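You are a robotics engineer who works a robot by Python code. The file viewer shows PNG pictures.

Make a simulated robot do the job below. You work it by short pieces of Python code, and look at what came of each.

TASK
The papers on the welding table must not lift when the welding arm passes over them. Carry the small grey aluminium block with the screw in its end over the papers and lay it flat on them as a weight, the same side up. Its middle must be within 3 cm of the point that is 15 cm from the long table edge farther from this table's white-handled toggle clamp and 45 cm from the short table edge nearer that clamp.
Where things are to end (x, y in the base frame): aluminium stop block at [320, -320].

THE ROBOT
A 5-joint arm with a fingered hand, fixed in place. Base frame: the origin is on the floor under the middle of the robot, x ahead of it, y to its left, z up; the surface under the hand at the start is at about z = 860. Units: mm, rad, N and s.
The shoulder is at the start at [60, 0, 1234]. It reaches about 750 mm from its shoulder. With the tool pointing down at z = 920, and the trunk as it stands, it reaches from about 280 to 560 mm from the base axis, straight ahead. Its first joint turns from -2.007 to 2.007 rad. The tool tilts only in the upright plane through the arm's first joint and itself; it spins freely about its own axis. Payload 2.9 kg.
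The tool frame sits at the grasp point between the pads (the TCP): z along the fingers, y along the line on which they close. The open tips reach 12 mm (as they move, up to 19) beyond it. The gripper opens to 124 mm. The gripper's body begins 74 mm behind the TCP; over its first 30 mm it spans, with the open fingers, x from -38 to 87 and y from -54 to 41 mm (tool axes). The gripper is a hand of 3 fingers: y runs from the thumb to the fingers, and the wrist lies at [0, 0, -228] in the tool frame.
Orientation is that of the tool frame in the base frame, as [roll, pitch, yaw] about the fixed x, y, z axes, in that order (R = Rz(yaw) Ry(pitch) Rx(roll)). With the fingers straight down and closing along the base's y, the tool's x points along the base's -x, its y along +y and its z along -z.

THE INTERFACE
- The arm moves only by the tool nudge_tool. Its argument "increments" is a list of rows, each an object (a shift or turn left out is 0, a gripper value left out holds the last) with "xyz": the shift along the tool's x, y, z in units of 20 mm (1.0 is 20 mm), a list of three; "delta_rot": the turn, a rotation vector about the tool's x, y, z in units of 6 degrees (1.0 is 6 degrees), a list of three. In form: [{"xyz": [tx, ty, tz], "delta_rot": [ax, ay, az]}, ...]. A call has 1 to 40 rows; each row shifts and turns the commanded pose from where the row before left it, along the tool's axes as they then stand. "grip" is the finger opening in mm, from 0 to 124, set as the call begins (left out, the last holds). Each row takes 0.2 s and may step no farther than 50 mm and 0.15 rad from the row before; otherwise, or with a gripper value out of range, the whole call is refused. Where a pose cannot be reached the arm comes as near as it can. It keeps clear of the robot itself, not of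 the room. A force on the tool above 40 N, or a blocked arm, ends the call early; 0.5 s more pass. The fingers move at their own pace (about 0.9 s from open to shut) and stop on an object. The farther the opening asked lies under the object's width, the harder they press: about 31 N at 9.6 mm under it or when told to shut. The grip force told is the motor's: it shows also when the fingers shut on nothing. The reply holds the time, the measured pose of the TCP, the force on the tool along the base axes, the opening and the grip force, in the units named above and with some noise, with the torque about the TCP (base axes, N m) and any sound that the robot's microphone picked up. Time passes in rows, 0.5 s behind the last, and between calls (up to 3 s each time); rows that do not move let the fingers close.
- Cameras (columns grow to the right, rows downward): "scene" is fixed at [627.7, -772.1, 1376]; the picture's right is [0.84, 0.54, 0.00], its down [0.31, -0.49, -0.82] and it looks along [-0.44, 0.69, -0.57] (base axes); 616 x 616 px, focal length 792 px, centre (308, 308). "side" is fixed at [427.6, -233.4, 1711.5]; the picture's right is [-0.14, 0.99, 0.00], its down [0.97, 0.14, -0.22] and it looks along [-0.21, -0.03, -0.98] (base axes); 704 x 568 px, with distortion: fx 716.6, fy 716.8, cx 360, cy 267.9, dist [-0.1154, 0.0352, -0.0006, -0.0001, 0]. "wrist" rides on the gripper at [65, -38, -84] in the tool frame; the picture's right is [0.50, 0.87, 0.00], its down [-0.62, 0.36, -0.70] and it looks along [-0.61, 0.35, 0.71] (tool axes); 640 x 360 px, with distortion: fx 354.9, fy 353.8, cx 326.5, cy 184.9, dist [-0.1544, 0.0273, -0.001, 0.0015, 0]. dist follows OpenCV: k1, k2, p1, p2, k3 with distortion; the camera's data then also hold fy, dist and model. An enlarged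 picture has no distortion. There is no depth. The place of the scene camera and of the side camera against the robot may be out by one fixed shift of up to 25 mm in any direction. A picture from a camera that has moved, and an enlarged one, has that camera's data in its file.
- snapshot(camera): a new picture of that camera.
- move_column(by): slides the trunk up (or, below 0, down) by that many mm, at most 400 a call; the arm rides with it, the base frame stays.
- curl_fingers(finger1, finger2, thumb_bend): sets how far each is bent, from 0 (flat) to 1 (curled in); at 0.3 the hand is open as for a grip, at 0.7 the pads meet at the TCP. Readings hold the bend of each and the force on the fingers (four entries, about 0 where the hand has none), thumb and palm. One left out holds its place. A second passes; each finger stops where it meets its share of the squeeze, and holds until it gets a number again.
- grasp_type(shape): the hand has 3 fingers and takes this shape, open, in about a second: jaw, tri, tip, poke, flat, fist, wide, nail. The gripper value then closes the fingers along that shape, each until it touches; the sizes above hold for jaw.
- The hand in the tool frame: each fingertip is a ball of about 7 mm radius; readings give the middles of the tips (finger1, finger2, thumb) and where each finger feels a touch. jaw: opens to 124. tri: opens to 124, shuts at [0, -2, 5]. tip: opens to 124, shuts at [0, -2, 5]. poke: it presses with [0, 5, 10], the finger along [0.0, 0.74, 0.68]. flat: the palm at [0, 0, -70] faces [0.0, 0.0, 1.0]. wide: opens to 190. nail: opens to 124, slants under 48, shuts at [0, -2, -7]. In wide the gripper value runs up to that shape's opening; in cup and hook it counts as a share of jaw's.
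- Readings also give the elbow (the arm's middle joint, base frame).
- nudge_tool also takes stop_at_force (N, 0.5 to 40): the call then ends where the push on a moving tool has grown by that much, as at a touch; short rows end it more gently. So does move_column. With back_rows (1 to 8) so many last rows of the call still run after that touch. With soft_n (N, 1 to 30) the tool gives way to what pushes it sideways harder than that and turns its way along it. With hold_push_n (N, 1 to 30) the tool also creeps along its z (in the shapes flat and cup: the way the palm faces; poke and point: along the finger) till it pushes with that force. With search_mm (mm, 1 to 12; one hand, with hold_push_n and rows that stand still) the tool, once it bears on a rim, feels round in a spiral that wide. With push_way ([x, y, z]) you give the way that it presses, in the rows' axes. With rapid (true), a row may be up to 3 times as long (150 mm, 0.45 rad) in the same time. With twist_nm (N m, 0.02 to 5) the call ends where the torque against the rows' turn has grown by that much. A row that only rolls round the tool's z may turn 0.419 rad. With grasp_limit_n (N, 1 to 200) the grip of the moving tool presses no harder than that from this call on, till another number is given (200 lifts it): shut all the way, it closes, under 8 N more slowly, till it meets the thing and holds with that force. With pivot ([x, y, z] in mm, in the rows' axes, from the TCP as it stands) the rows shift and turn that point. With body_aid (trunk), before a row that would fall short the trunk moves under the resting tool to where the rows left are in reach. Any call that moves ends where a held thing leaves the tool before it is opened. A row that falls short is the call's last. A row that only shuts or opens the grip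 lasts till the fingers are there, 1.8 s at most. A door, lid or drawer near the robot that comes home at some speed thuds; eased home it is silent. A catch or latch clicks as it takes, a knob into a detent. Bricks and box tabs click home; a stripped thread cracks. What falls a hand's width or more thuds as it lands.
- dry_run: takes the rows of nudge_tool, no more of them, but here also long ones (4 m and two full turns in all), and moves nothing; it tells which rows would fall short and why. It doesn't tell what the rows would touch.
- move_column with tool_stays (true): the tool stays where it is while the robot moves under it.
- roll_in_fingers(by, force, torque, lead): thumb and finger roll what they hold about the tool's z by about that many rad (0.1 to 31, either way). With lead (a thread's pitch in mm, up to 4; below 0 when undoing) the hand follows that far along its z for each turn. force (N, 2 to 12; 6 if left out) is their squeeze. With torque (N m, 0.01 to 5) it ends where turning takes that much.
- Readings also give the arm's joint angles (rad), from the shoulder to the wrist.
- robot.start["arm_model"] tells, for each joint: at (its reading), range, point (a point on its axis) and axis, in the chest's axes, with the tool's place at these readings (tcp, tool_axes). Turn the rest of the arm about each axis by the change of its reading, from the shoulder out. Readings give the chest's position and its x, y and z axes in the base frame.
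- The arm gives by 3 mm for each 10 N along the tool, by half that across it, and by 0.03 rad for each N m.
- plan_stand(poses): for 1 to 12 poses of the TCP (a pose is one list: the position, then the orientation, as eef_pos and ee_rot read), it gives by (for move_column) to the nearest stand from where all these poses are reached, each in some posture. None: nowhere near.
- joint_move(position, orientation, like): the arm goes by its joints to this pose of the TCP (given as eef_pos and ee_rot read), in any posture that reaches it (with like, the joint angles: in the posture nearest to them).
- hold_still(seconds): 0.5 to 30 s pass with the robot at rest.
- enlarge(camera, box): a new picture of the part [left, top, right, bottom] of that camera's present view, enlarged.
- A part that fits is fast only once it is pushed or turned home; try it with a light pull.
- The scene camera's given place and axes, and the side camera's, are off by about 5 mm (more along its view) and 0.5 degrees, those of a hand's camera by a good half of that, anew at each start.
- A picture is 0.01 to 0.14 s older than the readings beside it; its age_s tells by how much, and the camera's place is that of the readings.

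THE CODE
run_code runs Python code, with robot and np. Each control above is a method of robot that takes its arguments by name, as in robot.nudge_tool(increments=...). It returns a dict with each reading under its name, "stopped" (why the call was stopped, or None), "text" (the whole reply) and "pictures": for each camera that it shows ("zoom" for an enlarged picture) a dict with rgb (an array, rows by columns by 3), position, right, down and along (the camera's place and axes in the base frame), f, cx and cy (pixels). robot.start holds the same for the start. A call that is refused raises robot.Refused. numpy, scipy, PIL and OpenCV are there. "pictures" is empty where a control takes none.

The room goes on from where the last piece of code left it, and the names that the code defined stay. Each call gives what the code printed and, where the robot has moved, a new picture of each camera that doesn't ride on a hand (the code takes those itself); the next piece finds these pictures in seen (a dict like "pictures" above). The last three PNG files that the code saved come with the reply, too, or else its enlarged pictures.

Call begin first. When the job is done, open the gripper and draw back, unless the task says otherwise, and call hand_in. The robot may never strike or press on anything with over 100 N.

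Request:
begin()

```text
The code runs in /workdir/runs/start0.
clock: 0.0
eef_pos: [166.6, -301.8, 1070.6]
ee_rot: [-3.142, 0.001, 3.14]
ft_force: [-0.5, 0.3, 0.5]
torque: [-0.03, -0.01, 0.01]
gripper_width: 123.9
finger_force: 0.1
shape: jaw
bend: [0.3, 0.3, 0.3]
finger forces: [0.1, 0.0, 0.0, 0.0, 0.1, 0.0]
fingertips: [[58.6, 35.2, 4.9], [-59.6, 33.6, 5.3], [-0.4, -69.0, 5.3]]
joint angles: [1.234, 0.513, 0.0, 2.073, 0.0, 0.555, -2.805]
elbow: [118.4, -164.5, 1474.1]
trunk travel left (down, up): [-775.0, 215.0]
chest position: [-0.0, -0.7, 1232.7]
chest axes: [[1.0, 0.0002, 0.0004], [-0.0002, 1.0, 0.0002], [-0.0004, -0.0002, 1.0]]
at 0 s; pictures: scene, side
```

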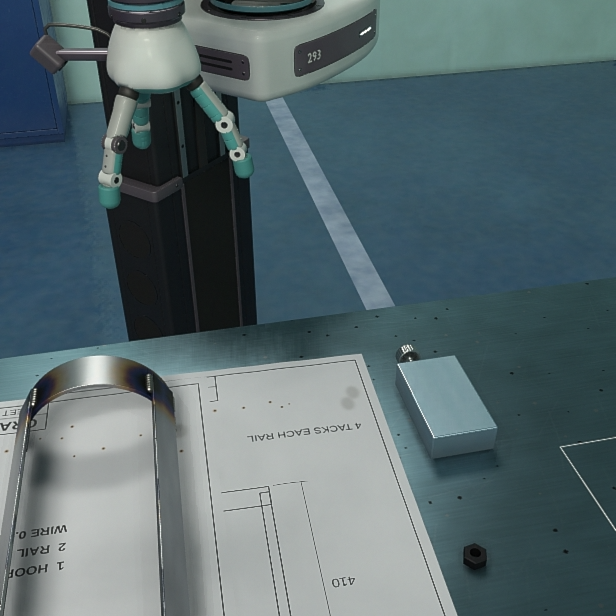

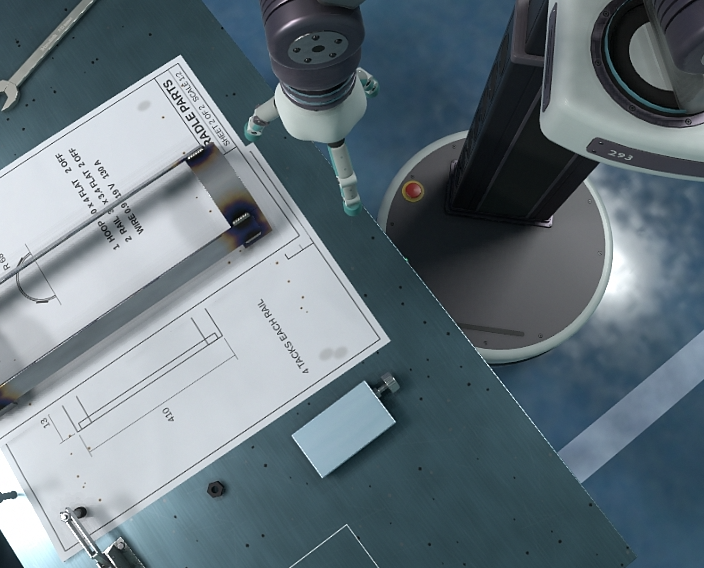

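```python
import numpy as np, cv2
from PIL import Image
np.set_printoptions(precision=3, suppress=True, linewidth=160)
print(robot.start.keys())
for k,v in robot.start['pictures'].items():
    print(k,{a:b for a,b in v.items() if a!='rgb'})
print(robot.start['arm_model'])
r=robot.snapshot(camera='wrist')
print(r['text'])
w=r['pictures']['wrist']
print({a:b for a,b in w.items() if a!='rgb'})
Image.fromarray(w['rgb']).save('w0.png')
```

```text
dict_keys(['stopped', 'text', 'clock', 'eef_pos', 'ee_rot', 'ft_force', 'torque', 'gripper_width', 'finger_force', 'shape', 'bend', 'finger forces', 'fingertips', 'joint angles', 'elbow', 'trunk travel left (down, up)', 'chest position', 'chest axes', 'pictures', 'arm_model'])
scene {'position': array([ 627.7, -772.1, 1376. ]), 'right': array([0.844, 0.536, 0.   ]), 'down': array([ 0.308, -0.485, -0.819]), 'along': array([-0.439,  0.691, -0.575]), 'f': 791.8, 'cx': 308.0, 'cy': 308.0, 'age_s': 0.049}
wrist {'position': array([ 101. , -338.2, 1155.6]), 'right': array([-0.5  ,  0.866,  0.002]), 'down': array([0.617, 0.355, 0.702]), 'along': array([ 0.608,  0.352, -0.712]), 'f': 354.9, 'cx': 326.5, 'cy': 184.9, 'fy': 353.8, 'dist': array([-0.154,  0.027, -0.001,  0.002,  0.   ]), 'model': 'radial', 'age_s': 0.032}
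side {'position': array([ 427.6, -233.4, 1711.5]), 'right': array([-0.143,  0.99 ,  0.   ]), 'down': array([ 0.967,  0.14 , -0.215]), 'along': array([-0.213, -0.031, -0.977]), 'f': 716.6, 'cx': 360.0, 'cy': 267.9, 'fy': 716.8, 'dist': array([-0.115,  0.035, -0.001, -0.   ,  0.   ]), 'model': 'radial', 'age_s': 0.094}
{'at': [1.23377, 0.51313, 0.0, 2.0731, 0.0, 0.55536, -2.80474], 'range': [[-1.95477, 1.95477], [-0.31416, 2.70526], [0.0, 0.0], [0.03491, 2.56563], [0.0, 0.0], [-2.00713, 2.00713], [-3.00197, 3.00197]], 'point': [[60.5, 0.3, -99.9], [60.5, 0.3, 0.1], [74.8, -40.5, 76.9], [117.8, -162.9, 239.9], [139.7, -225.4, 195.7], [166.4, -301.9, 65.0], [166.4, -301.9, -5.0]], 'axis': [[-0.0004, -0.0002, -1.0], [0.9437, 0.3307, -0.0005], [0.0, 0.0, 0.0], [0.9437, 0.3307, -0.0005], [0.0, 0.0, 0.0], [0.9437, 0.3307, -0.0005], [-0.0004, -0.0003, -1.0]], 'slides': [False, False, False, False, False, False, False], 'tcp': [166.3, -302.0, -163.1], 'tool_axes': [[-1.0, -0.0002, 0.0004], [-0.0002, 1.0, -0.0003], [-0.0004, -0.0003, -1.0]]}
taken
{'position': array([ 101. , -338.2, 1155.6]), 'right': array([-0.5  ,  0.866,  0.002]), 'down': array([0.617, 0.355, 0.702]), 'along': array([ 0.608,  0.352, -0.712]), 'f': 354.9, 'cx': 326.5, 'cy': 184.9, 'fy': 353.8, 'dist': array([-0.154,  0.027, -0.001,  0.002,  0.   ]), 'model': 'radial', 'age_s': 0.032}
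at 0 s; pictures: w0.png
```

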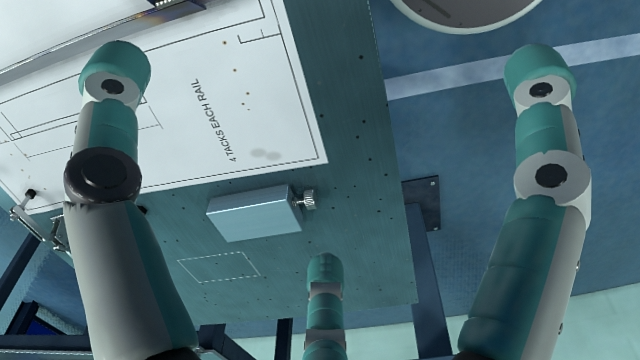

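```python
from scipy.spatial.transform import Rotation as Rot
def ray(c,u,v):
    K=np.array([[c['f'],0,c['cx']],[0,c.get('fy',c['f']),c['cy']],[0,0,1.]])
    d=c.get('dist',None)
    if d is None: x,y=(u-c['cx'])/K[0,0],(v-c['cy'])/K[1,1]
    else:
        x,y=cv2.undistortPointsIter(np.array([[[u,v]]],float),K,np.array(d,float),None,None,(3,100,1e-9))[0,0]
    r=x*np.array(c['right'])+y*np.array(c['down'])+np.array(c['along'])
    return np.array(c['position'],float),r/np.linalg.norm(r)
def bp(c,u,v,z):
    o,r=ray(c,u,v); return o+r*(z-o[2])/r[2]
def proj(c,P):
    P=np.atleast_2d(np.array(P,float))-np.array(c['position'])
    Q=np.stack([P@c['right'],P@c['down'],P@c['along']],1)
    K=np.array([[c['f'],0,c['cx']],[0,c.get('fy',c['f']),c['cy']],[0,0,1.]])
    d=c.get('dist',np.zeros(5))
    return cv2.projectPoints(Q,np.zeros(3),np.zeros(3),K,np.array(d,float))[0][:,0]
def tri(obs):
    A=np.zeros((3,3));b=np.zeros(3);rs=[]
    for c,u,v in obs:
        o,r=ray(c,u,v);M=np.eye(3)-np.outer(r,r);A+=M;b+=M@o;rs.append((o,M))
    p=np.linalg.solve(A,b)
    return p,[round(float(np.linalg.norm(M@(p-o))),1) for o,M in rs]
S0=robot.start['pictures']['side'];C0=robot.start['pictures']['scene'];W0=w
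print('paper corner',tri([(S0,390,341),(C0,361,354),(W0,328,163)]))
print(bp(S0,390,341,860),bp(C0,361,354,860),bp(W0,328,163,860))
print('nut',tri([(S0,216,489),(C0,475,553)]))
for p in [(365,210),(480,352),(560,460),(636,562)]: print('edge',bp(S0,*p,860))
for p in [(0,358),(300,320),(615,281)]: print('edge sc',bp(C0,*p,860))
for p in [(370,5),(388,110),(404,200),(417,302),(300,315),(200,325)]: print('edge w',bp(W0,*p,860))
z1=robot.enlarge(camera='side',box=[275,355,415,495])['pictures']['zoom']
z2=robot.enlarge(camera='scene',box=[375,330,515,470])['pictures']['zoom']
z3=robot.enlarge(camera='side',box=[0,428,160,568])['pictures']['zoom']
for i,z in enumerate([z1,z2,z3]):
    Image.fromarray(z['rgb']).save(f'z{i}.png'); print(z['rgb'].shape,{a:b for a,b in z.items() if a!='rgb'})
```

```text
paper corner (array([ 325.947, -207.466,  864.924]), [4.8, 7.9, 5.4])
[ 324.86  -212.099  860.   ] [ 325.641 -192.621  860.   ] [ 323.019 -207.483  860.   ]
nut (array([ 525.623, -382.643,  881.384]), [3.6, 3.6])
edge [ 168.075 -264.641  860.   ]
edge [ 322.814 -104.001  860.   ]
edge [435.708   3.875 860.   ]
edge [540.096 104.67  860.   ]
edge sc [  11.766 -399.77   860.   ]
edge sc [ 238.757 -175.906  860.   ]
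edge sc [512.791  91.84  860.   ]
edge w [ 160.026 -263.344  860.   ]
edge w [ 234.13  -191.369  860.   ]
edge w [328.5   -96.061 860.   ]
edge w [530.952  99.971 860.   ]
edge w [681.255 -61.078 860.   ]
edge w [ 840.865 -214.88   860.   ]
(570, 704, 3) {'position': array([ 427.6, -233.4, 1711.5]), 'right': array([-0.143,  0.99 ,  0.   ]), 'down': array([ 0.967,  0.14 , -0.215]), 'along': array([-0.213, -0.031, -0.977]), 'f': 2855.9, 'cx': 412.6, 'cy': -347.8, 'age_s': 0.094}
(616, 616, 3) {'position': array([ 627.7, -772.1, 1376. ]), 'right': array([0.844, 0.536, 0.   ]), 'down': array([ 0.308, -0.485, -0.819]), 'along': array([-0.439,  0.691, -0.575]), 'f': 3484.1, 'cx': -294.8, 'cy': -96.8, 'age_s': 0.049}
(570, 704, 3) {'position': array([ 427.6, -233.4, 1711.5]), 'right': array([-0.143,  0.99 ,  0.   ]), 'down': array([ 0.967,  0.14 , -0.215]), 'along': array([-0.213, -0.031, -0.977]), 'f': 2676.8, 'cx': 1436.5, 'cy': -607.1, 'age_s': 0.094}
at 0 s; pictures: z0.png, z1.png, z2.png
```

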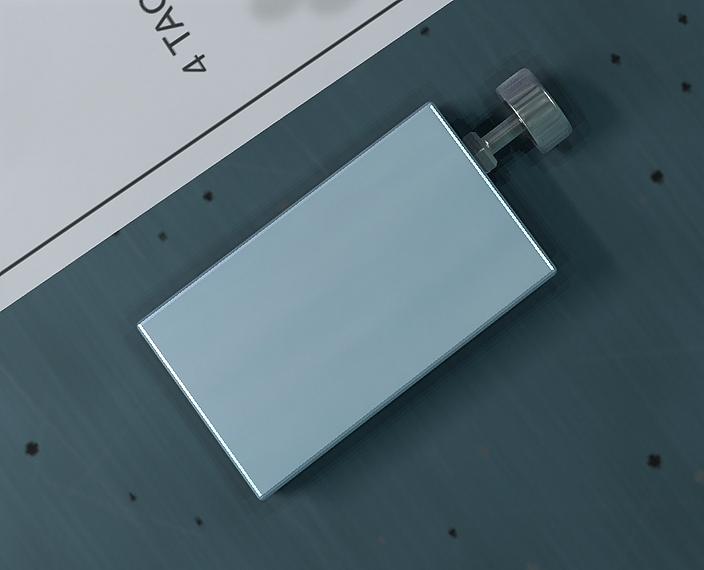

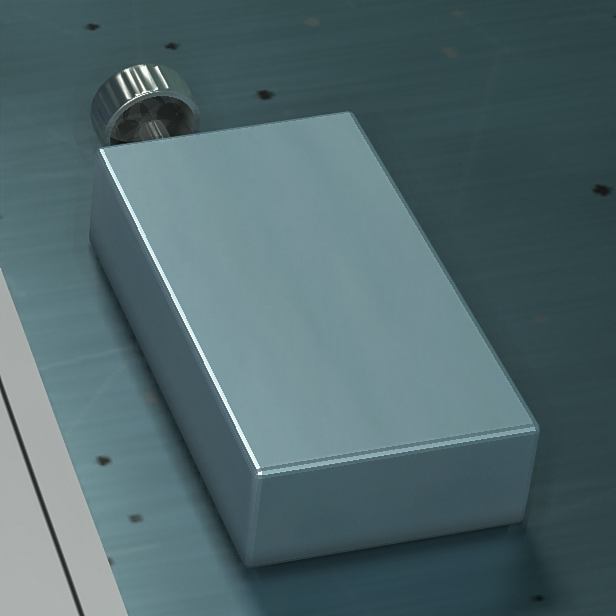

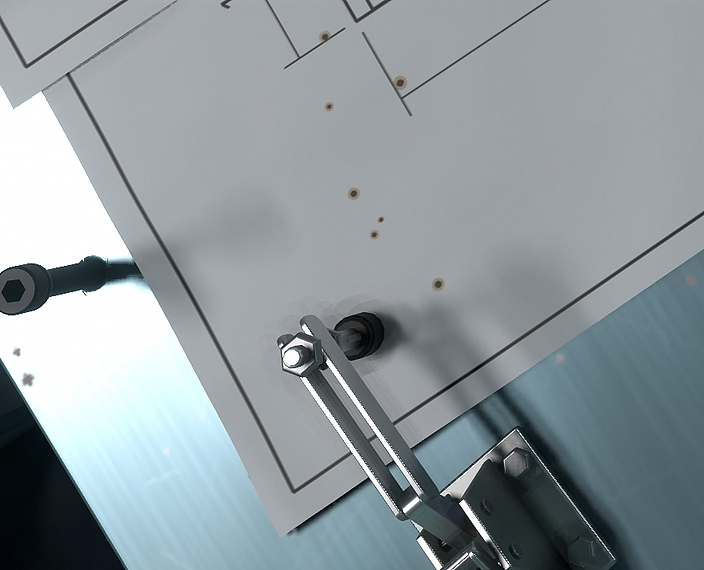

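```python
sc=[(430,101),(557,271),(262,499),(137,326)]
cc=[(99,148),(352,112),(540,428),(258,474)]
wc=[(287,185),(303,231),(229,243),(206,213)]
for a,b in zip(sc,cc):
    print(tri([(z1,*a),(z2,*b)]), bp(z1,*a,885), bp(z2,*b,885))
print('bottom',bp(z2,249,567,860),bp(z2,524,521,860),bp(z2,90,240,860))
for h in (880,885,890): print(h,bp(z2,258,474,h),bp(z2,540,428,h),bp(z2,99,148,h))
print('knob',bp(z1,533,110,872))
zw=robot.enlarge(camera='wrist',box=[190,160,350,260])['pictures']['zoom']
Image.fromarray(zw['rgb']).save('zw.png'); print(zw['rgb'].shape,{a:b for a,b in zw.items() if a!='rgb'})
im=S0['rgb'].copy()
t=np.array([320,-320,860.])
e1=np.array([1,-1,0])/2**.5;e2=np.array([1,1,0])/2**.5
pts=proj(S0,[t+a*50*e1+b*30*e2 for a,b in[(1,1),(1,-1),(-1,-1),(-1,1)]])
cv2.polylines(im,[pts.astype(np.int32)],True,(255,0,0),1)
cv2.circle(im,tuple(proj(S0,t)[0].astype(int)),3,(255,0,0),-1)
Image.fromarray(im).resize((1056,852)).save('m.png')
im=C0['rgb'].copy()
pts=proj(C0,[t+a*50*e1+b*30*e2 for a,b in[(1,1),(1,-1),(-1,-1),(-1,1)]])
cv2.polylines(im,[pts.astype(np.int32)],True,(255,0,0),1)
Image.fromarray(im).save('m2.png')
```

```text
(array([ 381.788, -234.047,  900.819]), [4.4, 4.4]) [ 376.728 -235.691  885.   ] [ 377.942 -214.781  885.   ]
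(array([ 422.826, -192.737,  900.296]), [4.2, 4.2]) [ 418.698 -193.389  885.   ] [ 420.319 -172.64   885.   ]
(array([ 494.493, -264.619,  900.105]), [4.0, 4.0]) [ 491.887 -266.399  885.   ] [ 494.078 -247.016  885.   ]
(array([ 453.653, -305.844,  900.373]), [3.7, 3.7]) [ 450.64  -308.482  885.   ] [ 451.586 -289.511  885.   ]
bottom [ 452.419 -290.231  860.   ] [ 494.649 -248.079  860.   ] [ 378.599 -216.972  860.   ]
880 [ 449.793 -284.597  880.   ] [ 492.717 -241.669  880.   ] [ 375.398 -209.106  880.   ]
885 [ 451.586 -289.511  885.   ] [ 494.078 -247.016  885.   ] [ 377.942 -214.781  885.   ]
890 [ 453.38  -294.426  890.   ] [ 495.439 -252.363  890.   ] [ 380.485 -220.457  890.   ]
knob [ 374.206 -205.721  872.   ]
(358, 640, 3) {'position': array([ 101. , -338.2, 1155.6]), 'right': array([-0.5  ,  0.866,  0.002]), 'down': array([0.617, 0.355, 0.702]), 'along': array([ 0.608,  0.352, -0.712]), 'f': 1229.4, 'cx': 523.3, 'cy': 88.4, 'age_s': 0.032}
at 0 s; pictures: zw.png, m.png, m2.png
```

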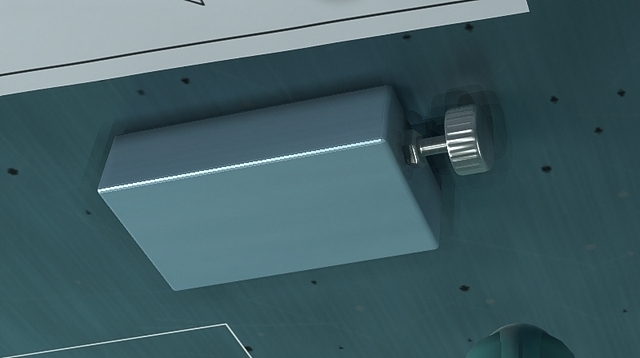

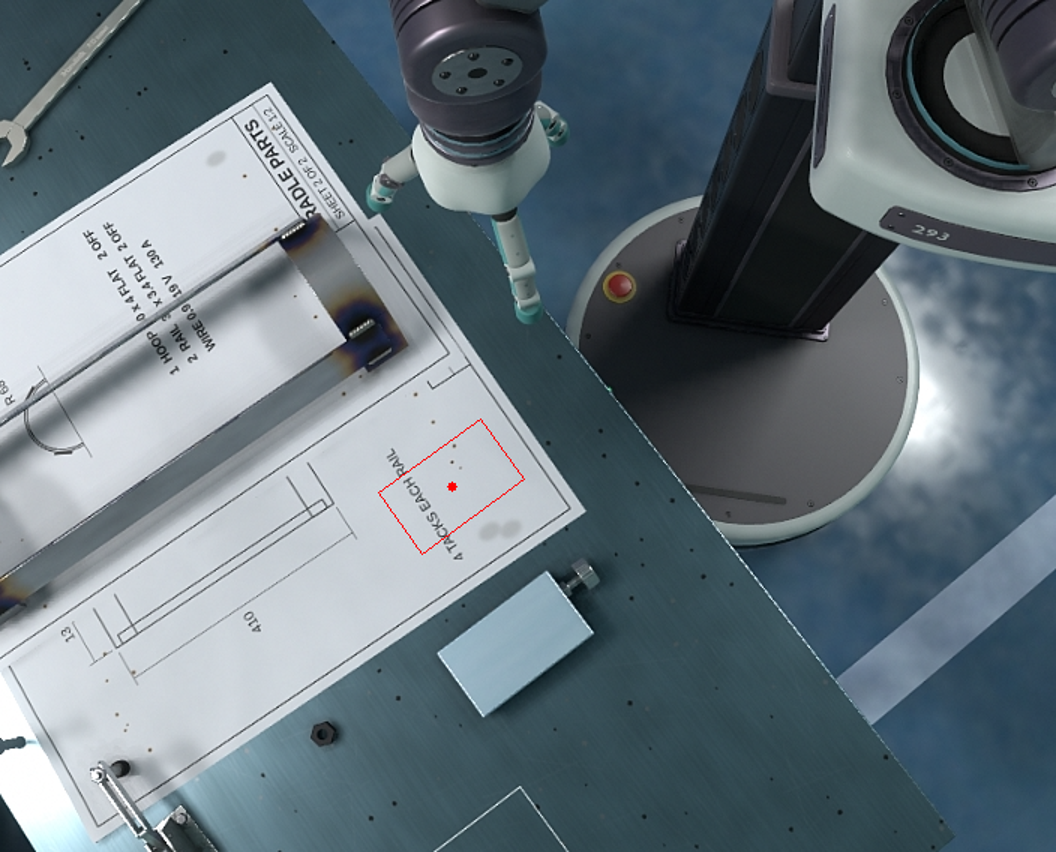

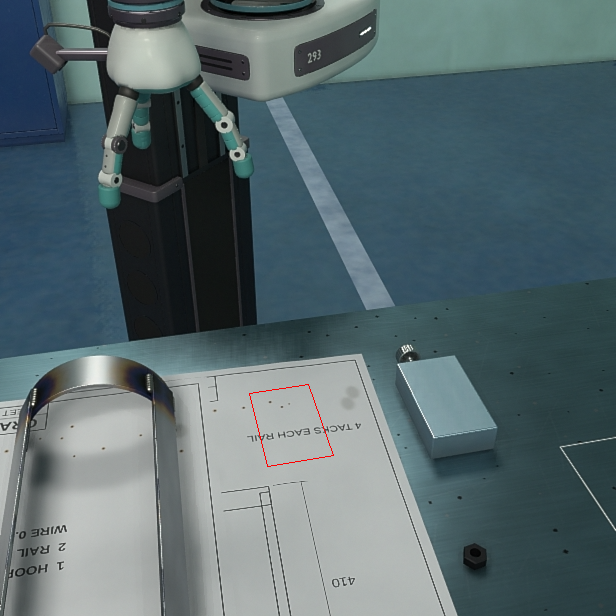

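```python
def pose(r): return np.array(r['eef_pos'],float), Rot.from_euler('xyz',r['ee_rot']).as_matrix()
def Rdown(ang):
    y=np.array([np.cos(ang),np.sin(ang),0]);z=np.array([0,0,-1.]);return np.stack([np.cross(y,z),y,z],1)
def rows_to(p0,R0,p1,R1,step=20,astep=0.1,n=None):
    rv=Rot.from_matrix(R0.T@R1).as_rotvec()
    if n is None: n=int(max(1,np.ceil(np.linalg.norm(p1-p0)/step),np.ceil(np.linalg.norm(rv)/astep)))
    rows=[];R=R0.copy()
    for i in range(n):
        rows.append({'xyz':(R.T@(p1-p0)/n/20).tolist(),'delta_rot':(rv/n/np.radians(6)).tolist()})
        R=R@Rot.from_rotvec(rv/n).as_matrix()
    return rows
def show(r):
    print({k:r.get(k) for k in ['stopped','eef_pos','ee_rot','ft_force','torque','gripper_width','finger_force','fingertips']})
for g in (110,95,84,70,124):
    r=robot.nudge_tool(increments=[{}]*3,grip=g); print(g,r['gripper_width'],r['fingertips'],r['bend'])
last=r
p,R=pose(last)
Rg=Rdown(np.radians(45))
pa=np.array([443,-241,1030.])
print(robot.dry_run(increments=rows_to(p,R,pa,Rg,n=1)+rows_to(pa,Rg,np.array([443,-241,875.]),Rg,n=1)+rows_to(np.array([443,-241,875.]),Rg,np.array([329,-311,875.]),Rg,n=1))['text'])
for q in [(270,230),(245,245),(130,325),(20,405)]: print([round(float((bp(S0,*q,h)-t)@e2)) for h in (860,900,930)], round(float((bp(S0,*q,880)-t)@e1)))
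```

```text
110 108.2 [[52.0, 31.8, 5.3], [-52.7, 30.7, 4.8], [-0.6, -60.5, 5.0]] [0.35, 0.35, 0.35]
95 94.7 [[46.6, 27.1, 5.4], [-46.3, 26.4, 5.2], [-0.5, -54.7, 4.4]] [0.4, 0.4, 0.4]
84 82.9 [[42.2, 24.0, 5.3], [-42.1, 24.4, 5.0], [-0.1, -48.8, 5.4]] [0.43, 0.43, 0.44]
70 69.6 [[35.5, 21.5, 4.8], [-36.1, 20.9, 4.5], [0.3, -41.9, 5.0]] [0.48, 0.48, 0.47]
124 123.5 [[59.1, 33.3, 4.7], [-58.6, 34.1, 4.7], [0.6, -68.4, 5.4]] [0.3, 0.3, 0.3]
every row is in reach
fingertips at the last pose, as now bent (base frame): [[310.0, -245.0, 870.0], [394.0, -329.0, 870.0], [279.0, -360.0, 870.0]]
[-118, -106, -97] -36
[-121, -109, -100] -1
[-123, -111, -102] 164
[-122, -110, -101] 323
at 7 s; pictures: scene, side
```

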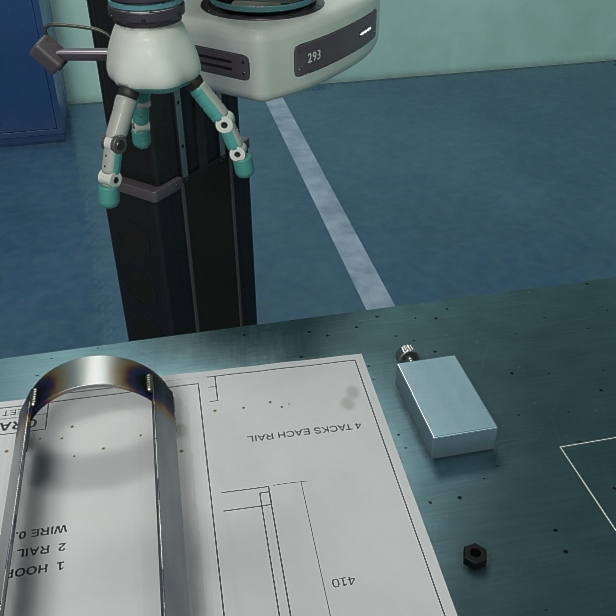

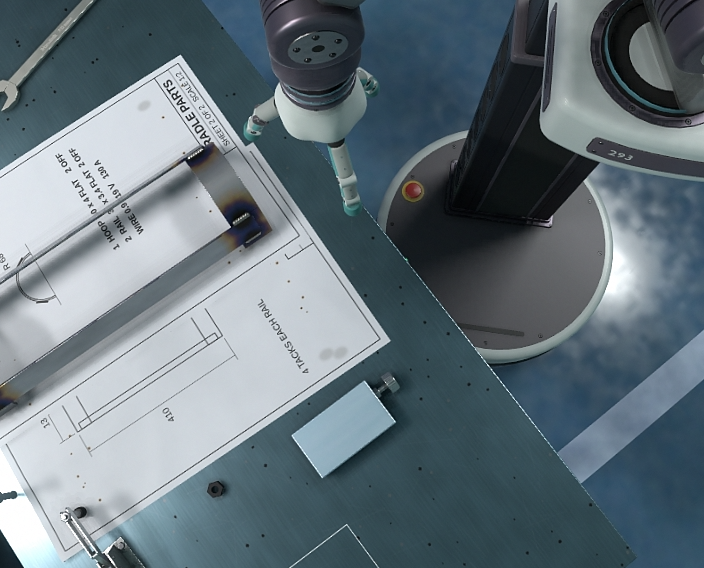

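```python
def go(p1,R1,step=20,astep=0.1,**kw):
    global last
    p,R=pose(last)
    last=robot.nudge_tool(increments=rows_to(p,R,np.array(p1,float),R1,step,astep),**kw)
    show(last); return last
def snap(name,cam='wrist'):
    c=robot.snapshot(camera=cam)['pictures'][cam]
    Image.fromarray(c['rgb']).resize((c['rgb'].shape[1]*2,c['rgb'].shape[0]*2),Image.BICUBIC).save(name); return c
go([443,-241,1040],Rg)
W1=snap('w1.png')
go([443,-241,960],Rg)
W2=snap('w2.png')
print(last['text'])
```

```text
{'stopped': None, 'eef_pos': [441.5, -241.5, 1041.1], 'ee_rot': [-3.14, -0.001, 2.363], 'ft_force': [0.5, -0.2, 0.1], 'torque': [-0.04, -0.01, 0.0], 'gripper_width': 123.5, 'finger_force': 0.0, 'fingertips': [[59.1, 33.3, 4.7], [-58.6, 34.1, 4.7], [0.6, -68.4, 5.4]]}
{'stopped': None, 'eef_pos': [443.1, -241.6, 961.5], 'ee_rot': [-3.14, -0.006, 2.354], 'ft_force': [0.0, 0.4, 0.0], 'torque': [0.02, -0.02, -0.01], 'gripper_width': 123.5, 'finger_force': 0.0, 'fingertips': [[59.1, 33.3, 4.7], [-58.6, 34.1, 4.7], [0.6, -68.4, 5.4]]}
clock: 12.8
eef_pos: [443.1, -241.6, 961.5]
ee_rot: [-3.14, -0.006, 2.354]
ft_force: [0.0, 0.4, 0.0]
torque: [0.02, -0.02, -0.01]
gripper_width: 123.5
finger_force: 0.0
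shape: jaw
bend: [0.3, 0.3, 0.3]
finger forces: [0.0, 0.0, 0.1, 0.0, 0.0, 0.0]
fingertips: [[59.1, 33.3, 4.7], [-58.6, 34.1, 4.7], [0.6, -68.4, 5.4]]
joint angles: [0.562, 1.108, 0.0, 1.304, 0.0, 0.735, -1.344]
elbow: [293.6, -148.8, 1337.4]
joints allow a turn about the tool's z of: [4.363, -1.571]
trunk travel left (down, up): [-775.0, 215.0]
chest position: [1.4, -1.4, 1233.3]
chest axes: [[1.0, 0.0, -0.0008], [0.0, 1.0, 0.0], [0.0008, 0.0, 1.0]]
at 13 s; pictures: scene, side, w1.png, w2.png
```

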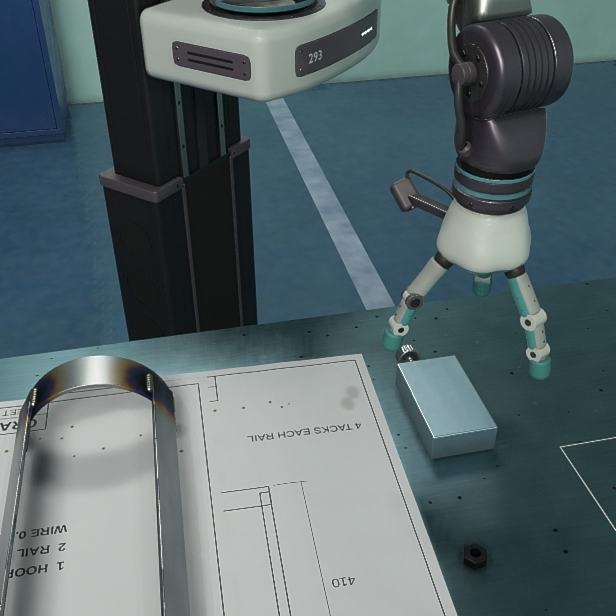

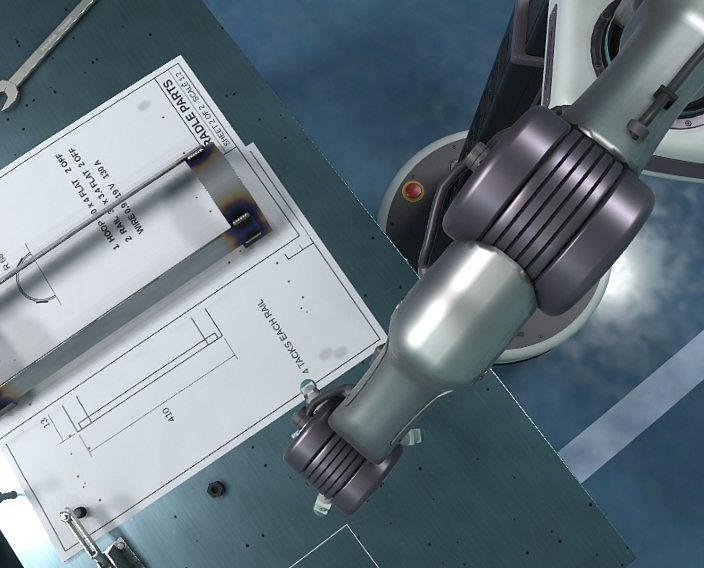

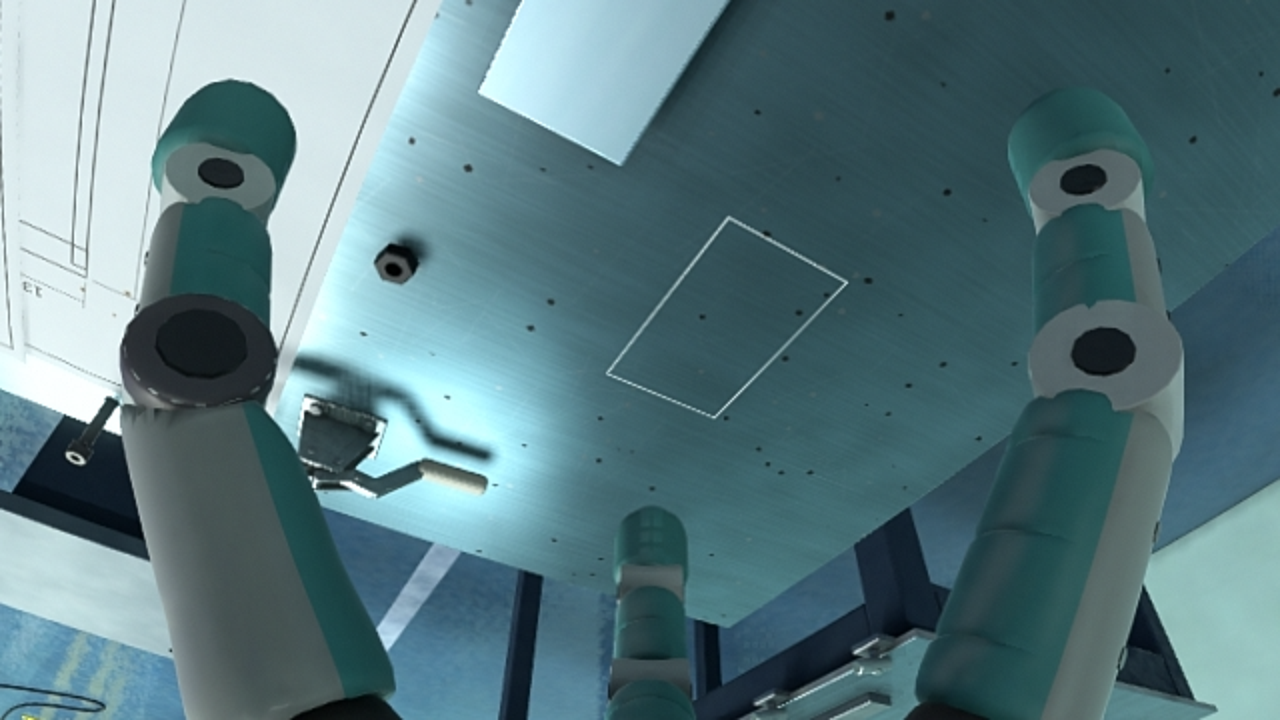

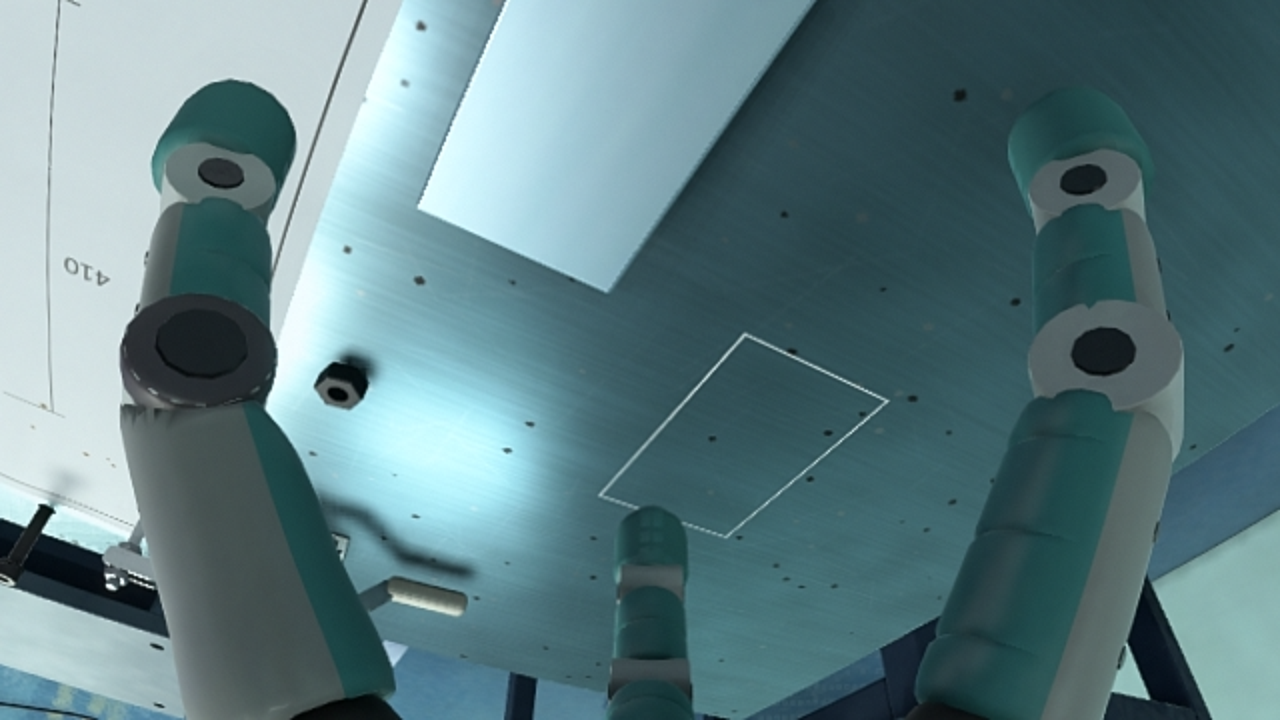

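```python
h=lambda u,v:(u/2-.25,v/2-.25)
print('far -e2',tri([(W1,*h(478,93)),(W2,*h(417,207)),(zw,97,191)]))
print('far +e2',tri([(W1,*h(622,166)),(W2,*h(608,293)),(zw,175,291)]))
print('rect',tri([(W1,*h(729,217)),(W2,*h(745,334)),(W0,243,251)]),bp(S0,347,524,860))
print('spot',tri([(W1,*h(889,16)),(W2,*h(960,95))]))
print('spot',tri([(W1,*h(468,168)),(W2,*h(420,281)),(zw,12,171)]))
for hh in (882,885,888):
    print(hh,'W2',bp(W2,*h(417,207),hh),bp(W2,*h(608,293),hh),bp(W2,*h(505,0),hh),bp(W2,*h(815,0),hh))
    print(hh,'W0',[bp(zw,*q,hh) for q in [(97,191),(175,291),(386,139),(439,249)]])
print('bottom',bp(zw,389,85,860),bp(zw,114,136,860))
print('corner',bp(W1,*h(725,627),860), 'edge',bp(W1,*h(910,508),860),bp(W1,*h(1270,235),860),bp(W1,*h(430,540),860), 'clamp',bp(W1,*h(340,430),860))
```

```text
far -e2 (array([ 446.956, -305.521,  884.673]), [2.0, 0.7, 1.3])
far +e2 (array([ 487.16 , -264.813,  885.849]), [2.0, 0.5, 1.8])
rect (array([ 535.975, -231.306,  858.945]), [2.3, 0.5, 2.7]) [ 540.714 -232.022  860.   ]
spot (array([ 466.544, -158.088,  856.027]), [0.8, 0.8])
spot (array([ 485.367, -332.135,  858.032]), [1.9, 0.7, 1.3])
882 W2 [ 447.763 -306.195  882.   ] [ 489.326 -265.855  882.   ] [ 405.134 -263.159  882.   ] [ 422.874 -197.783  882.   ]
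882 W0 [array([ 449.351, -304.062,  882.   ]), array([ 491.249, -262.354,  882.   ]), array([ 376.896, -229.988,  882.   ]), array([ 419.736, -188.537,  882.   ])]
885 W2 [ 446.333 -304.607  885.   ] [ 487.126 -265.013  885.   ] [ 404.493 -262.367  885.   ] [ 421.905 -198.201  885.   ]
885 W0 [array([ 445.531, -304.437,  885.   ]), array([ 486.97 , -263.186,  885.   ]), array([ 373.871, -231.175,  885.   ]), array([ 416.241, -190.178,  885.   ])]
888 W2 [ 444.903 -303.019  888.   ] [ 484.927 -264.172  888.   ] [ 403.852 -261.576  888.   ] [ 420.936 -198.62   888.   ]
888 W0 [array([ 441.711, -304.811,  888.   ]), array([ 482.691, -264.017,  888.   ]), array([ 370.846, -232.361,  888.   ]), array([ 412.746, -191.819,  888.   ])]
bottom [ 374.475 -231.913  860.   ] [ 445.226 -304.686  860.   ]
corner [ 926.911 -306.884  860.   ] edge [ 786.997 -155.614  860.   ] [605.657  28.995 860.   ] [ 742.173 -484.037  860.   ] clamp [ 620.299 -480.542  860.   ]
at 13 s; pictures: none, as the robot has not moved
```

```python
Rg=Rdown(np.radians(44.5))
go([439.5,-239.3,910],Rg,step=12)
W3=snap('w3.png')
go([439.5,-239.3,878],Rg,step=6,stop_at_force=5)
W4=snap('w4.png')
z=robot.enlarge(camera='scene',box=[345,290,585,530])['pictures']['zoom'];Image.fromarray(z['rgb']).save('z.png')
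```

```text
{'stopped': None, 'eef_pos': [439.2, -239.1, 907.4], 'ee_rot': [-3.142, -0.001, 2.346], 'ft_force': [-0.2, 0.6, 0.1], 'torque': [0.0, -0.04, 0.02], 'gripper_width': 123.5, 'finger_force': 0.1, 'fingertips': [[59.1, 33.3, 4.7], [-58.6, 34.1, 4.7], [0.6, -68.4, 5.4]]}
{'stopped': None, 'eef_pos': [441.4, -238.3, 878.2], 'ee_rot': [3.139, 0.006, 2.347], 'ft_force': [-1.1, -0.8, -0.4], 'torque': [-0.03, 0.02, 0.0], 'gripper_width': 123.5, 'finger_force': 0.1, 'fingertips': [[59.1, 33.3, 4.7], [-58.6, 34.1, 4.7], [0.6, -68.4, 5.4]]}
at 16 s; pictures: scene, side, w3.png, w4.png, z.png
```

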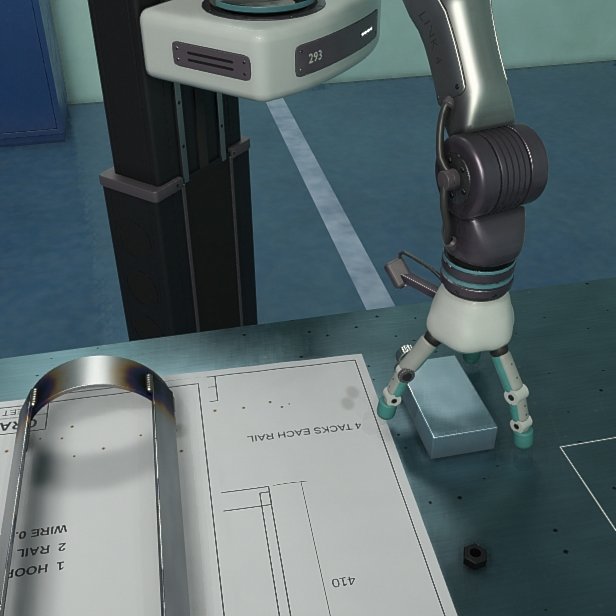

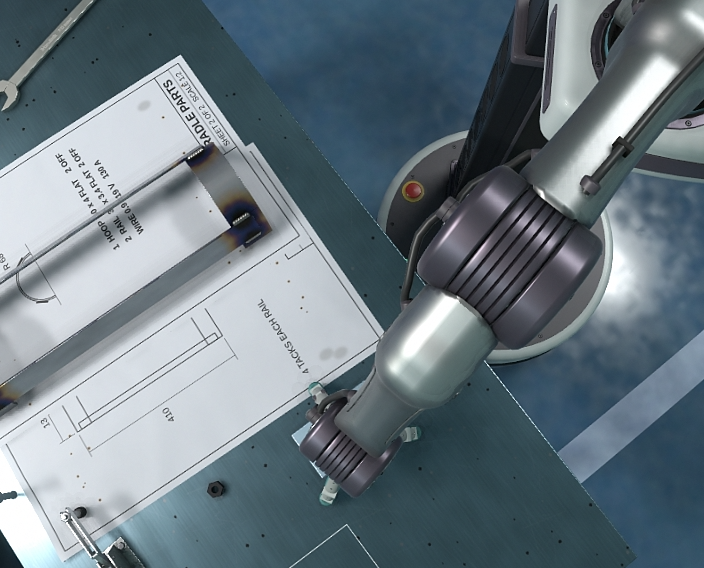

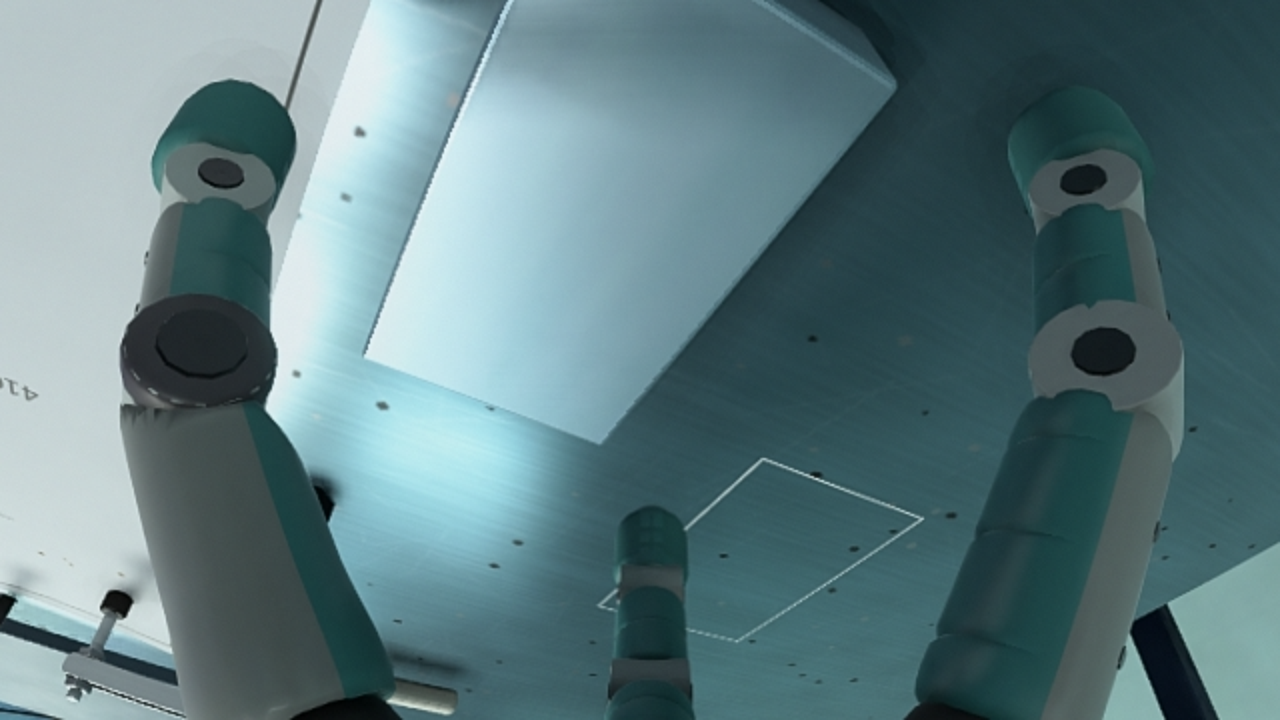

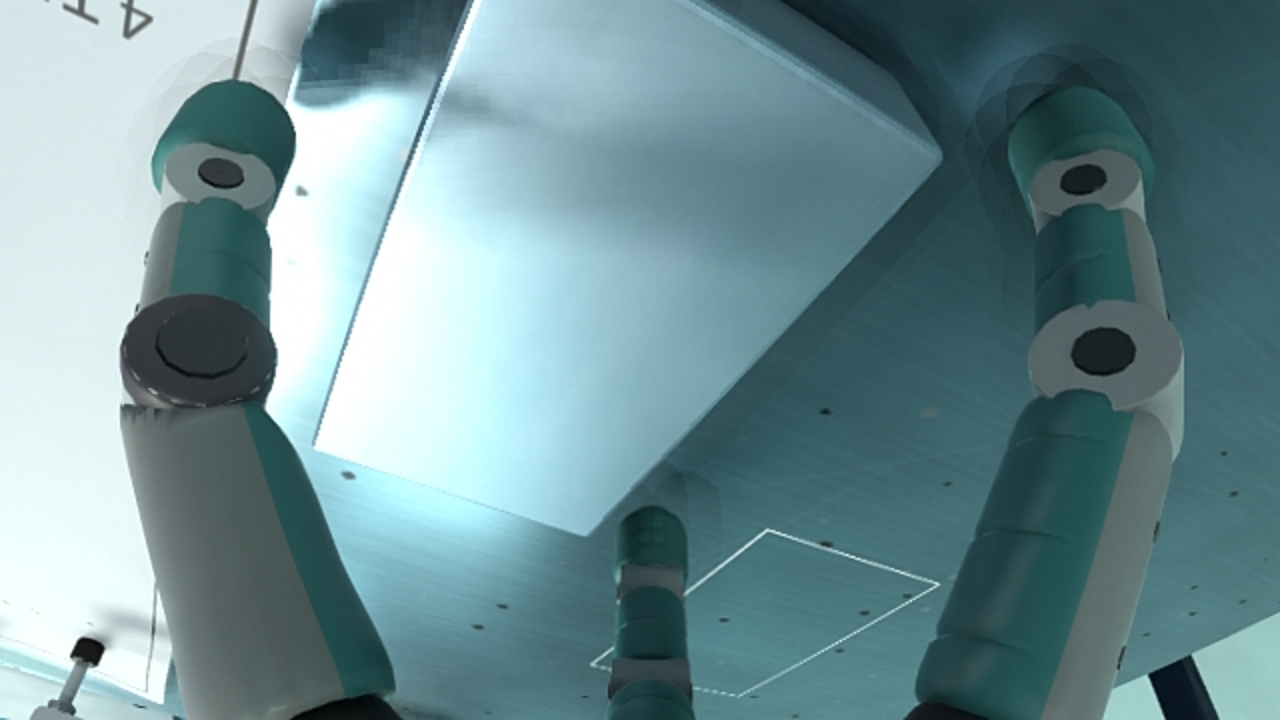

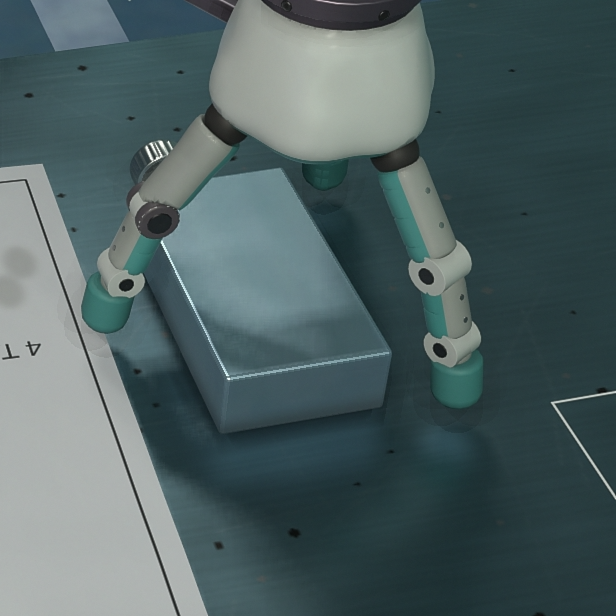

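```python
p,R=pose(last)
for nm,a,b in [('far-',(363,356),(313,448)),('far+',(601,444),(586,537)),('near+',(897,84),(943,155))]:
    for hh in (884,886):
        q=bp(W4,*h(*b),hh); print(nm,hh,q,R.T@(q-p),bp(W3,*h(*a),hh))
print(tri([(W1,*h(478,93)),(W2,*h(417,207)),(W3,*h(363,356)),(W4,*h(313,448))]))
print(tri([(W1,*h(622,166)),(W2,*h(608,293)),(W3,*h(601,444)),(W4,*h(586,537))]))
print(tri([(W1,*h(468,168)),(W2,*h(420,281)),(W3,*h(382,405)),(W4,*h(348,475))]))
last=robot.nudge_tool(increments=[{}]*3,grip=104);show(last)
W5=snap('w5.png')
z=robot.enlarge(camera='scene',box=[345,290,585,530])['pictures']['zoom'];Image.fromarray(z['rgb']).save('z.png')
```

```text
far- 884 [ 447.264 -306.071  884.   ] [-52.502 -43.28   -5.597] [ 445.764 -306.006  884.   ]
far- 886 [ 445.27  -303.848  886.   ] [-49.531 -43.14   -7.615] [ 444.261 -304.382  886.   ]
far+ 884 [ 488.46  -266.144  884.   ] [-52.871  14.088  -5.446] [ 486.721 -266.062  884.   ]
far+ 886 [ 485.432 -264.923  886.   ] [-49.891  12.788  -7.468] [ 484.451 -265.185  886.   ]
near+ 884 [ 417.201 -193.868  884.   ] [48.623 13.876 -6.056] [ 416.319 -194.139  884.   ]
near+ 886 [ 415.961 -194.461  886.   ] [49.057 12.581 -8.062] [ 415.366 -194.608  886.   ]
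(array([ 448.319, -307.682,  881.883]), [0.9, 1.3, 0.8, 0.8])
(array([ 489.795, -266.705,  882.26 ]), [0.7, 1.0, 0.8, 0.7])
(array([ 486.988, -334.381,  855.47 ]), [0.8, 1.3, 0.8, 0.7])
{'stopped': None, 'eef_pos': [441.6, -238.3, 878.5], 'ee_rot': [3.139, 0.006, 2.347], 'ft_force': [-0.1, -0.2, -0.1], 'torque': [0.03, -0.04, -0.01], 'gripper_width': 102.5, 'finger_force': 0.1, 'fingertips': [[51.1, 29.7, 5.2], [-51.7, 28.7, 4.9], [0.6, -59.2, 4.9]]}
at 18 s; pictures: scene, side, w5.png, z.png
```

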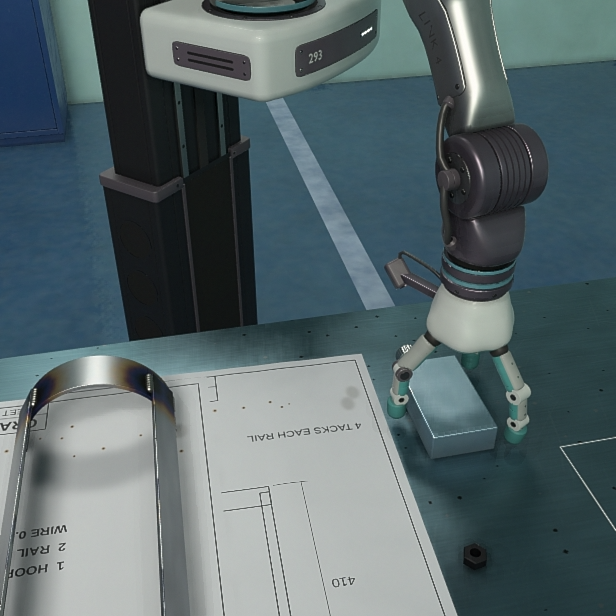

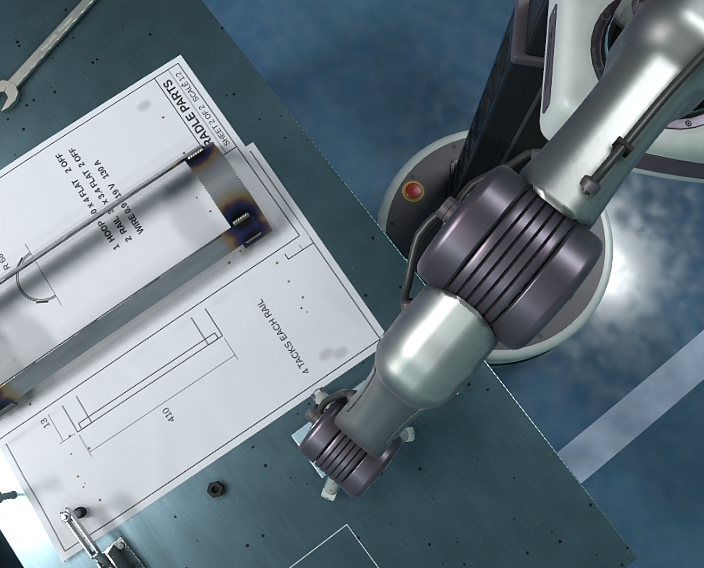

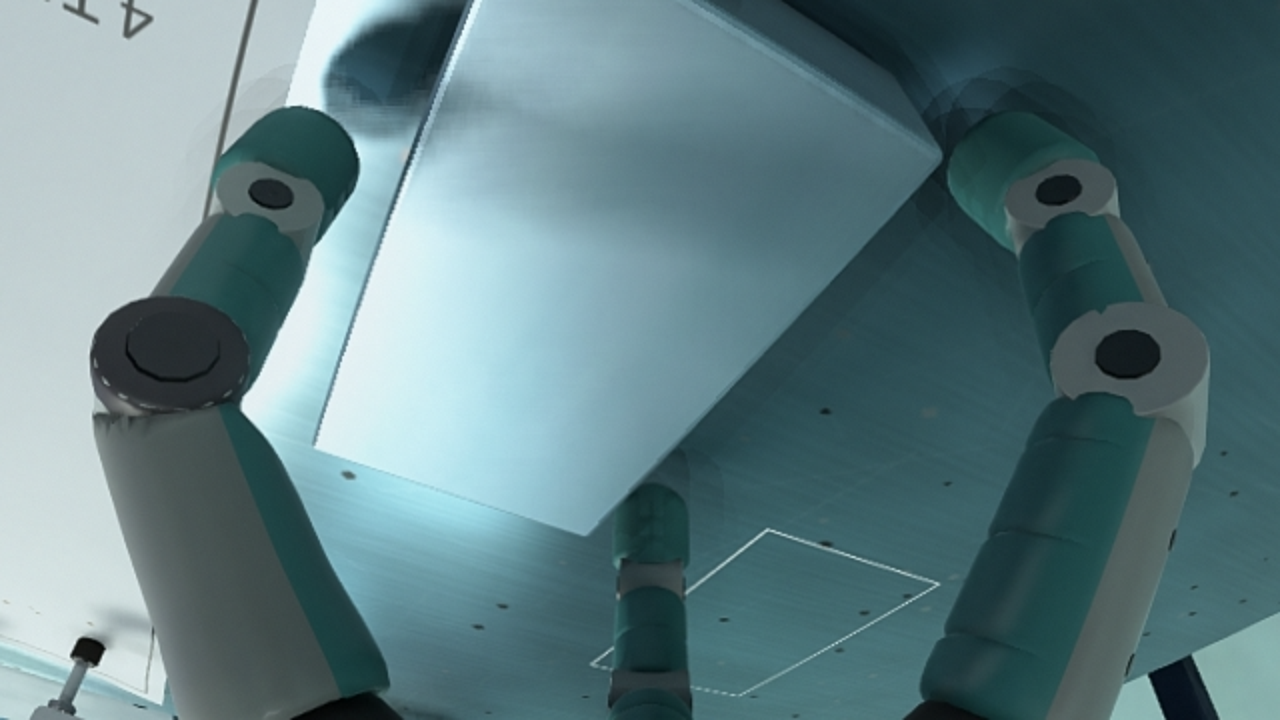

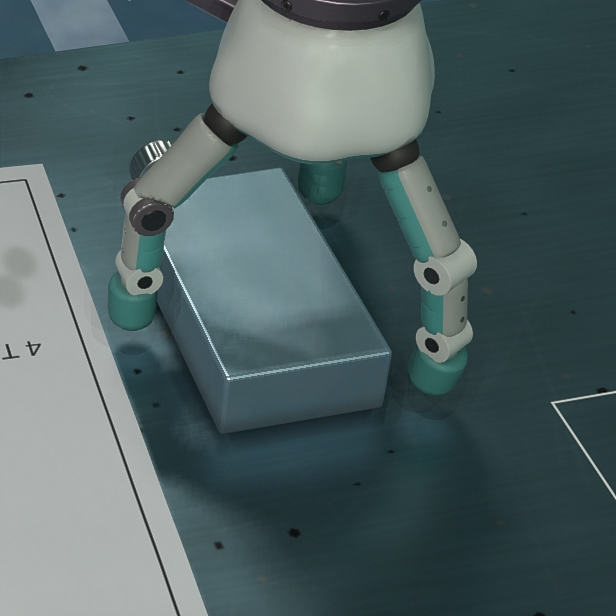

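```python
last=robot.nudge_tool(increments=[{'xyz':[-0.05,-0.06,0.06]}]*2,stop_at_force=4);show(last)
last=robot.nudge_tool(increments=[{}]*2,grip=90);show(last)
last=robot.nudge_tool(increments=[{}]*5,grip=60);print(last['text'])
W6=snap('w6.png')
z=robot.enlarge(camera='scene',box=[345,290,585,530])['pictures']['zoom'];Image.fromarray(z['rgb']).save('z.png')
```

```text
{'stopped': None, 'eef_pos': [440.9, -242.7, 876.5], 'ee_rot': [3.139, 0.006, 2.345], 'ft_force': [0.8, -0.2, -0.9], 'torque': [0.01, 0.02, 0.0], 'gripper_width': 102.9, 'finger_force': 0.0, 'fingertips': [[51.1, 29.7, 5.2], [-51.7, 28.7, 4.9], [0.6, -59.2, 4.9]]}
{'stopped': None, 'eef_pos': [441.0, -241.7, 875.6], 'ee_rot': [3.139, 0.005, 2.345], 'ft_force': [-0.1, 1.3, 0.2], 'torque': [-0.01, -0.04, -0.01], 'gripper_width': 89.6, 'finger_force': 0.1, 'fingertips': [[44.1, 25.3, 4.5], [-43.9, 25.3, 5.2], [0.1, -51.5, 4.7]]}
clock: 22.3
eef_pos: [441.4, -241.9, 875.9]
ee_rot: [3.139, 0.009, 2.344]
ft_force: [-1.0, 0.1, 0.8]
mean force: [0.25, 0.66, 0.55]
torque: [0.05, -0.11, -0.06]
gripper_width: 65.5
finger_force: 17.5
shape: jaw
bend: [0.55, 0.57, 0.44]
finger forces: [17.6, 12.4, 0.0, 0.0, 28.1, 0.0]
fingertips: [[26.3, 14.8, 3.6], [-24.3, 13.6, 3.5], [-0.1, -52.6, 4.7]]
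touch: [[26.7, 11.0, 8.6], [-23.6, 10.0, 4.4], [-0.1, -49.1, 2.0]]
joint angles: [0.567, 1.33, 0.0, 1.208, 0.0, 0.597, -1.339]
elbow: [305.0, -157.5, 1273.2]
joints allow a turn about the tool's z of: [4.363, -1.571]
trunk travel left (down, up): [-775.0, 215.0]
chest position: [1.3, -1.4, 1233.3]
chest axes: [[1.0, -0.0001, -0.0007], [0.0001, 1.0, 0.0], [0.0007, 0.0, 1.0]]
at 22 s; pictures: scene, side, w6.png, z.png
```

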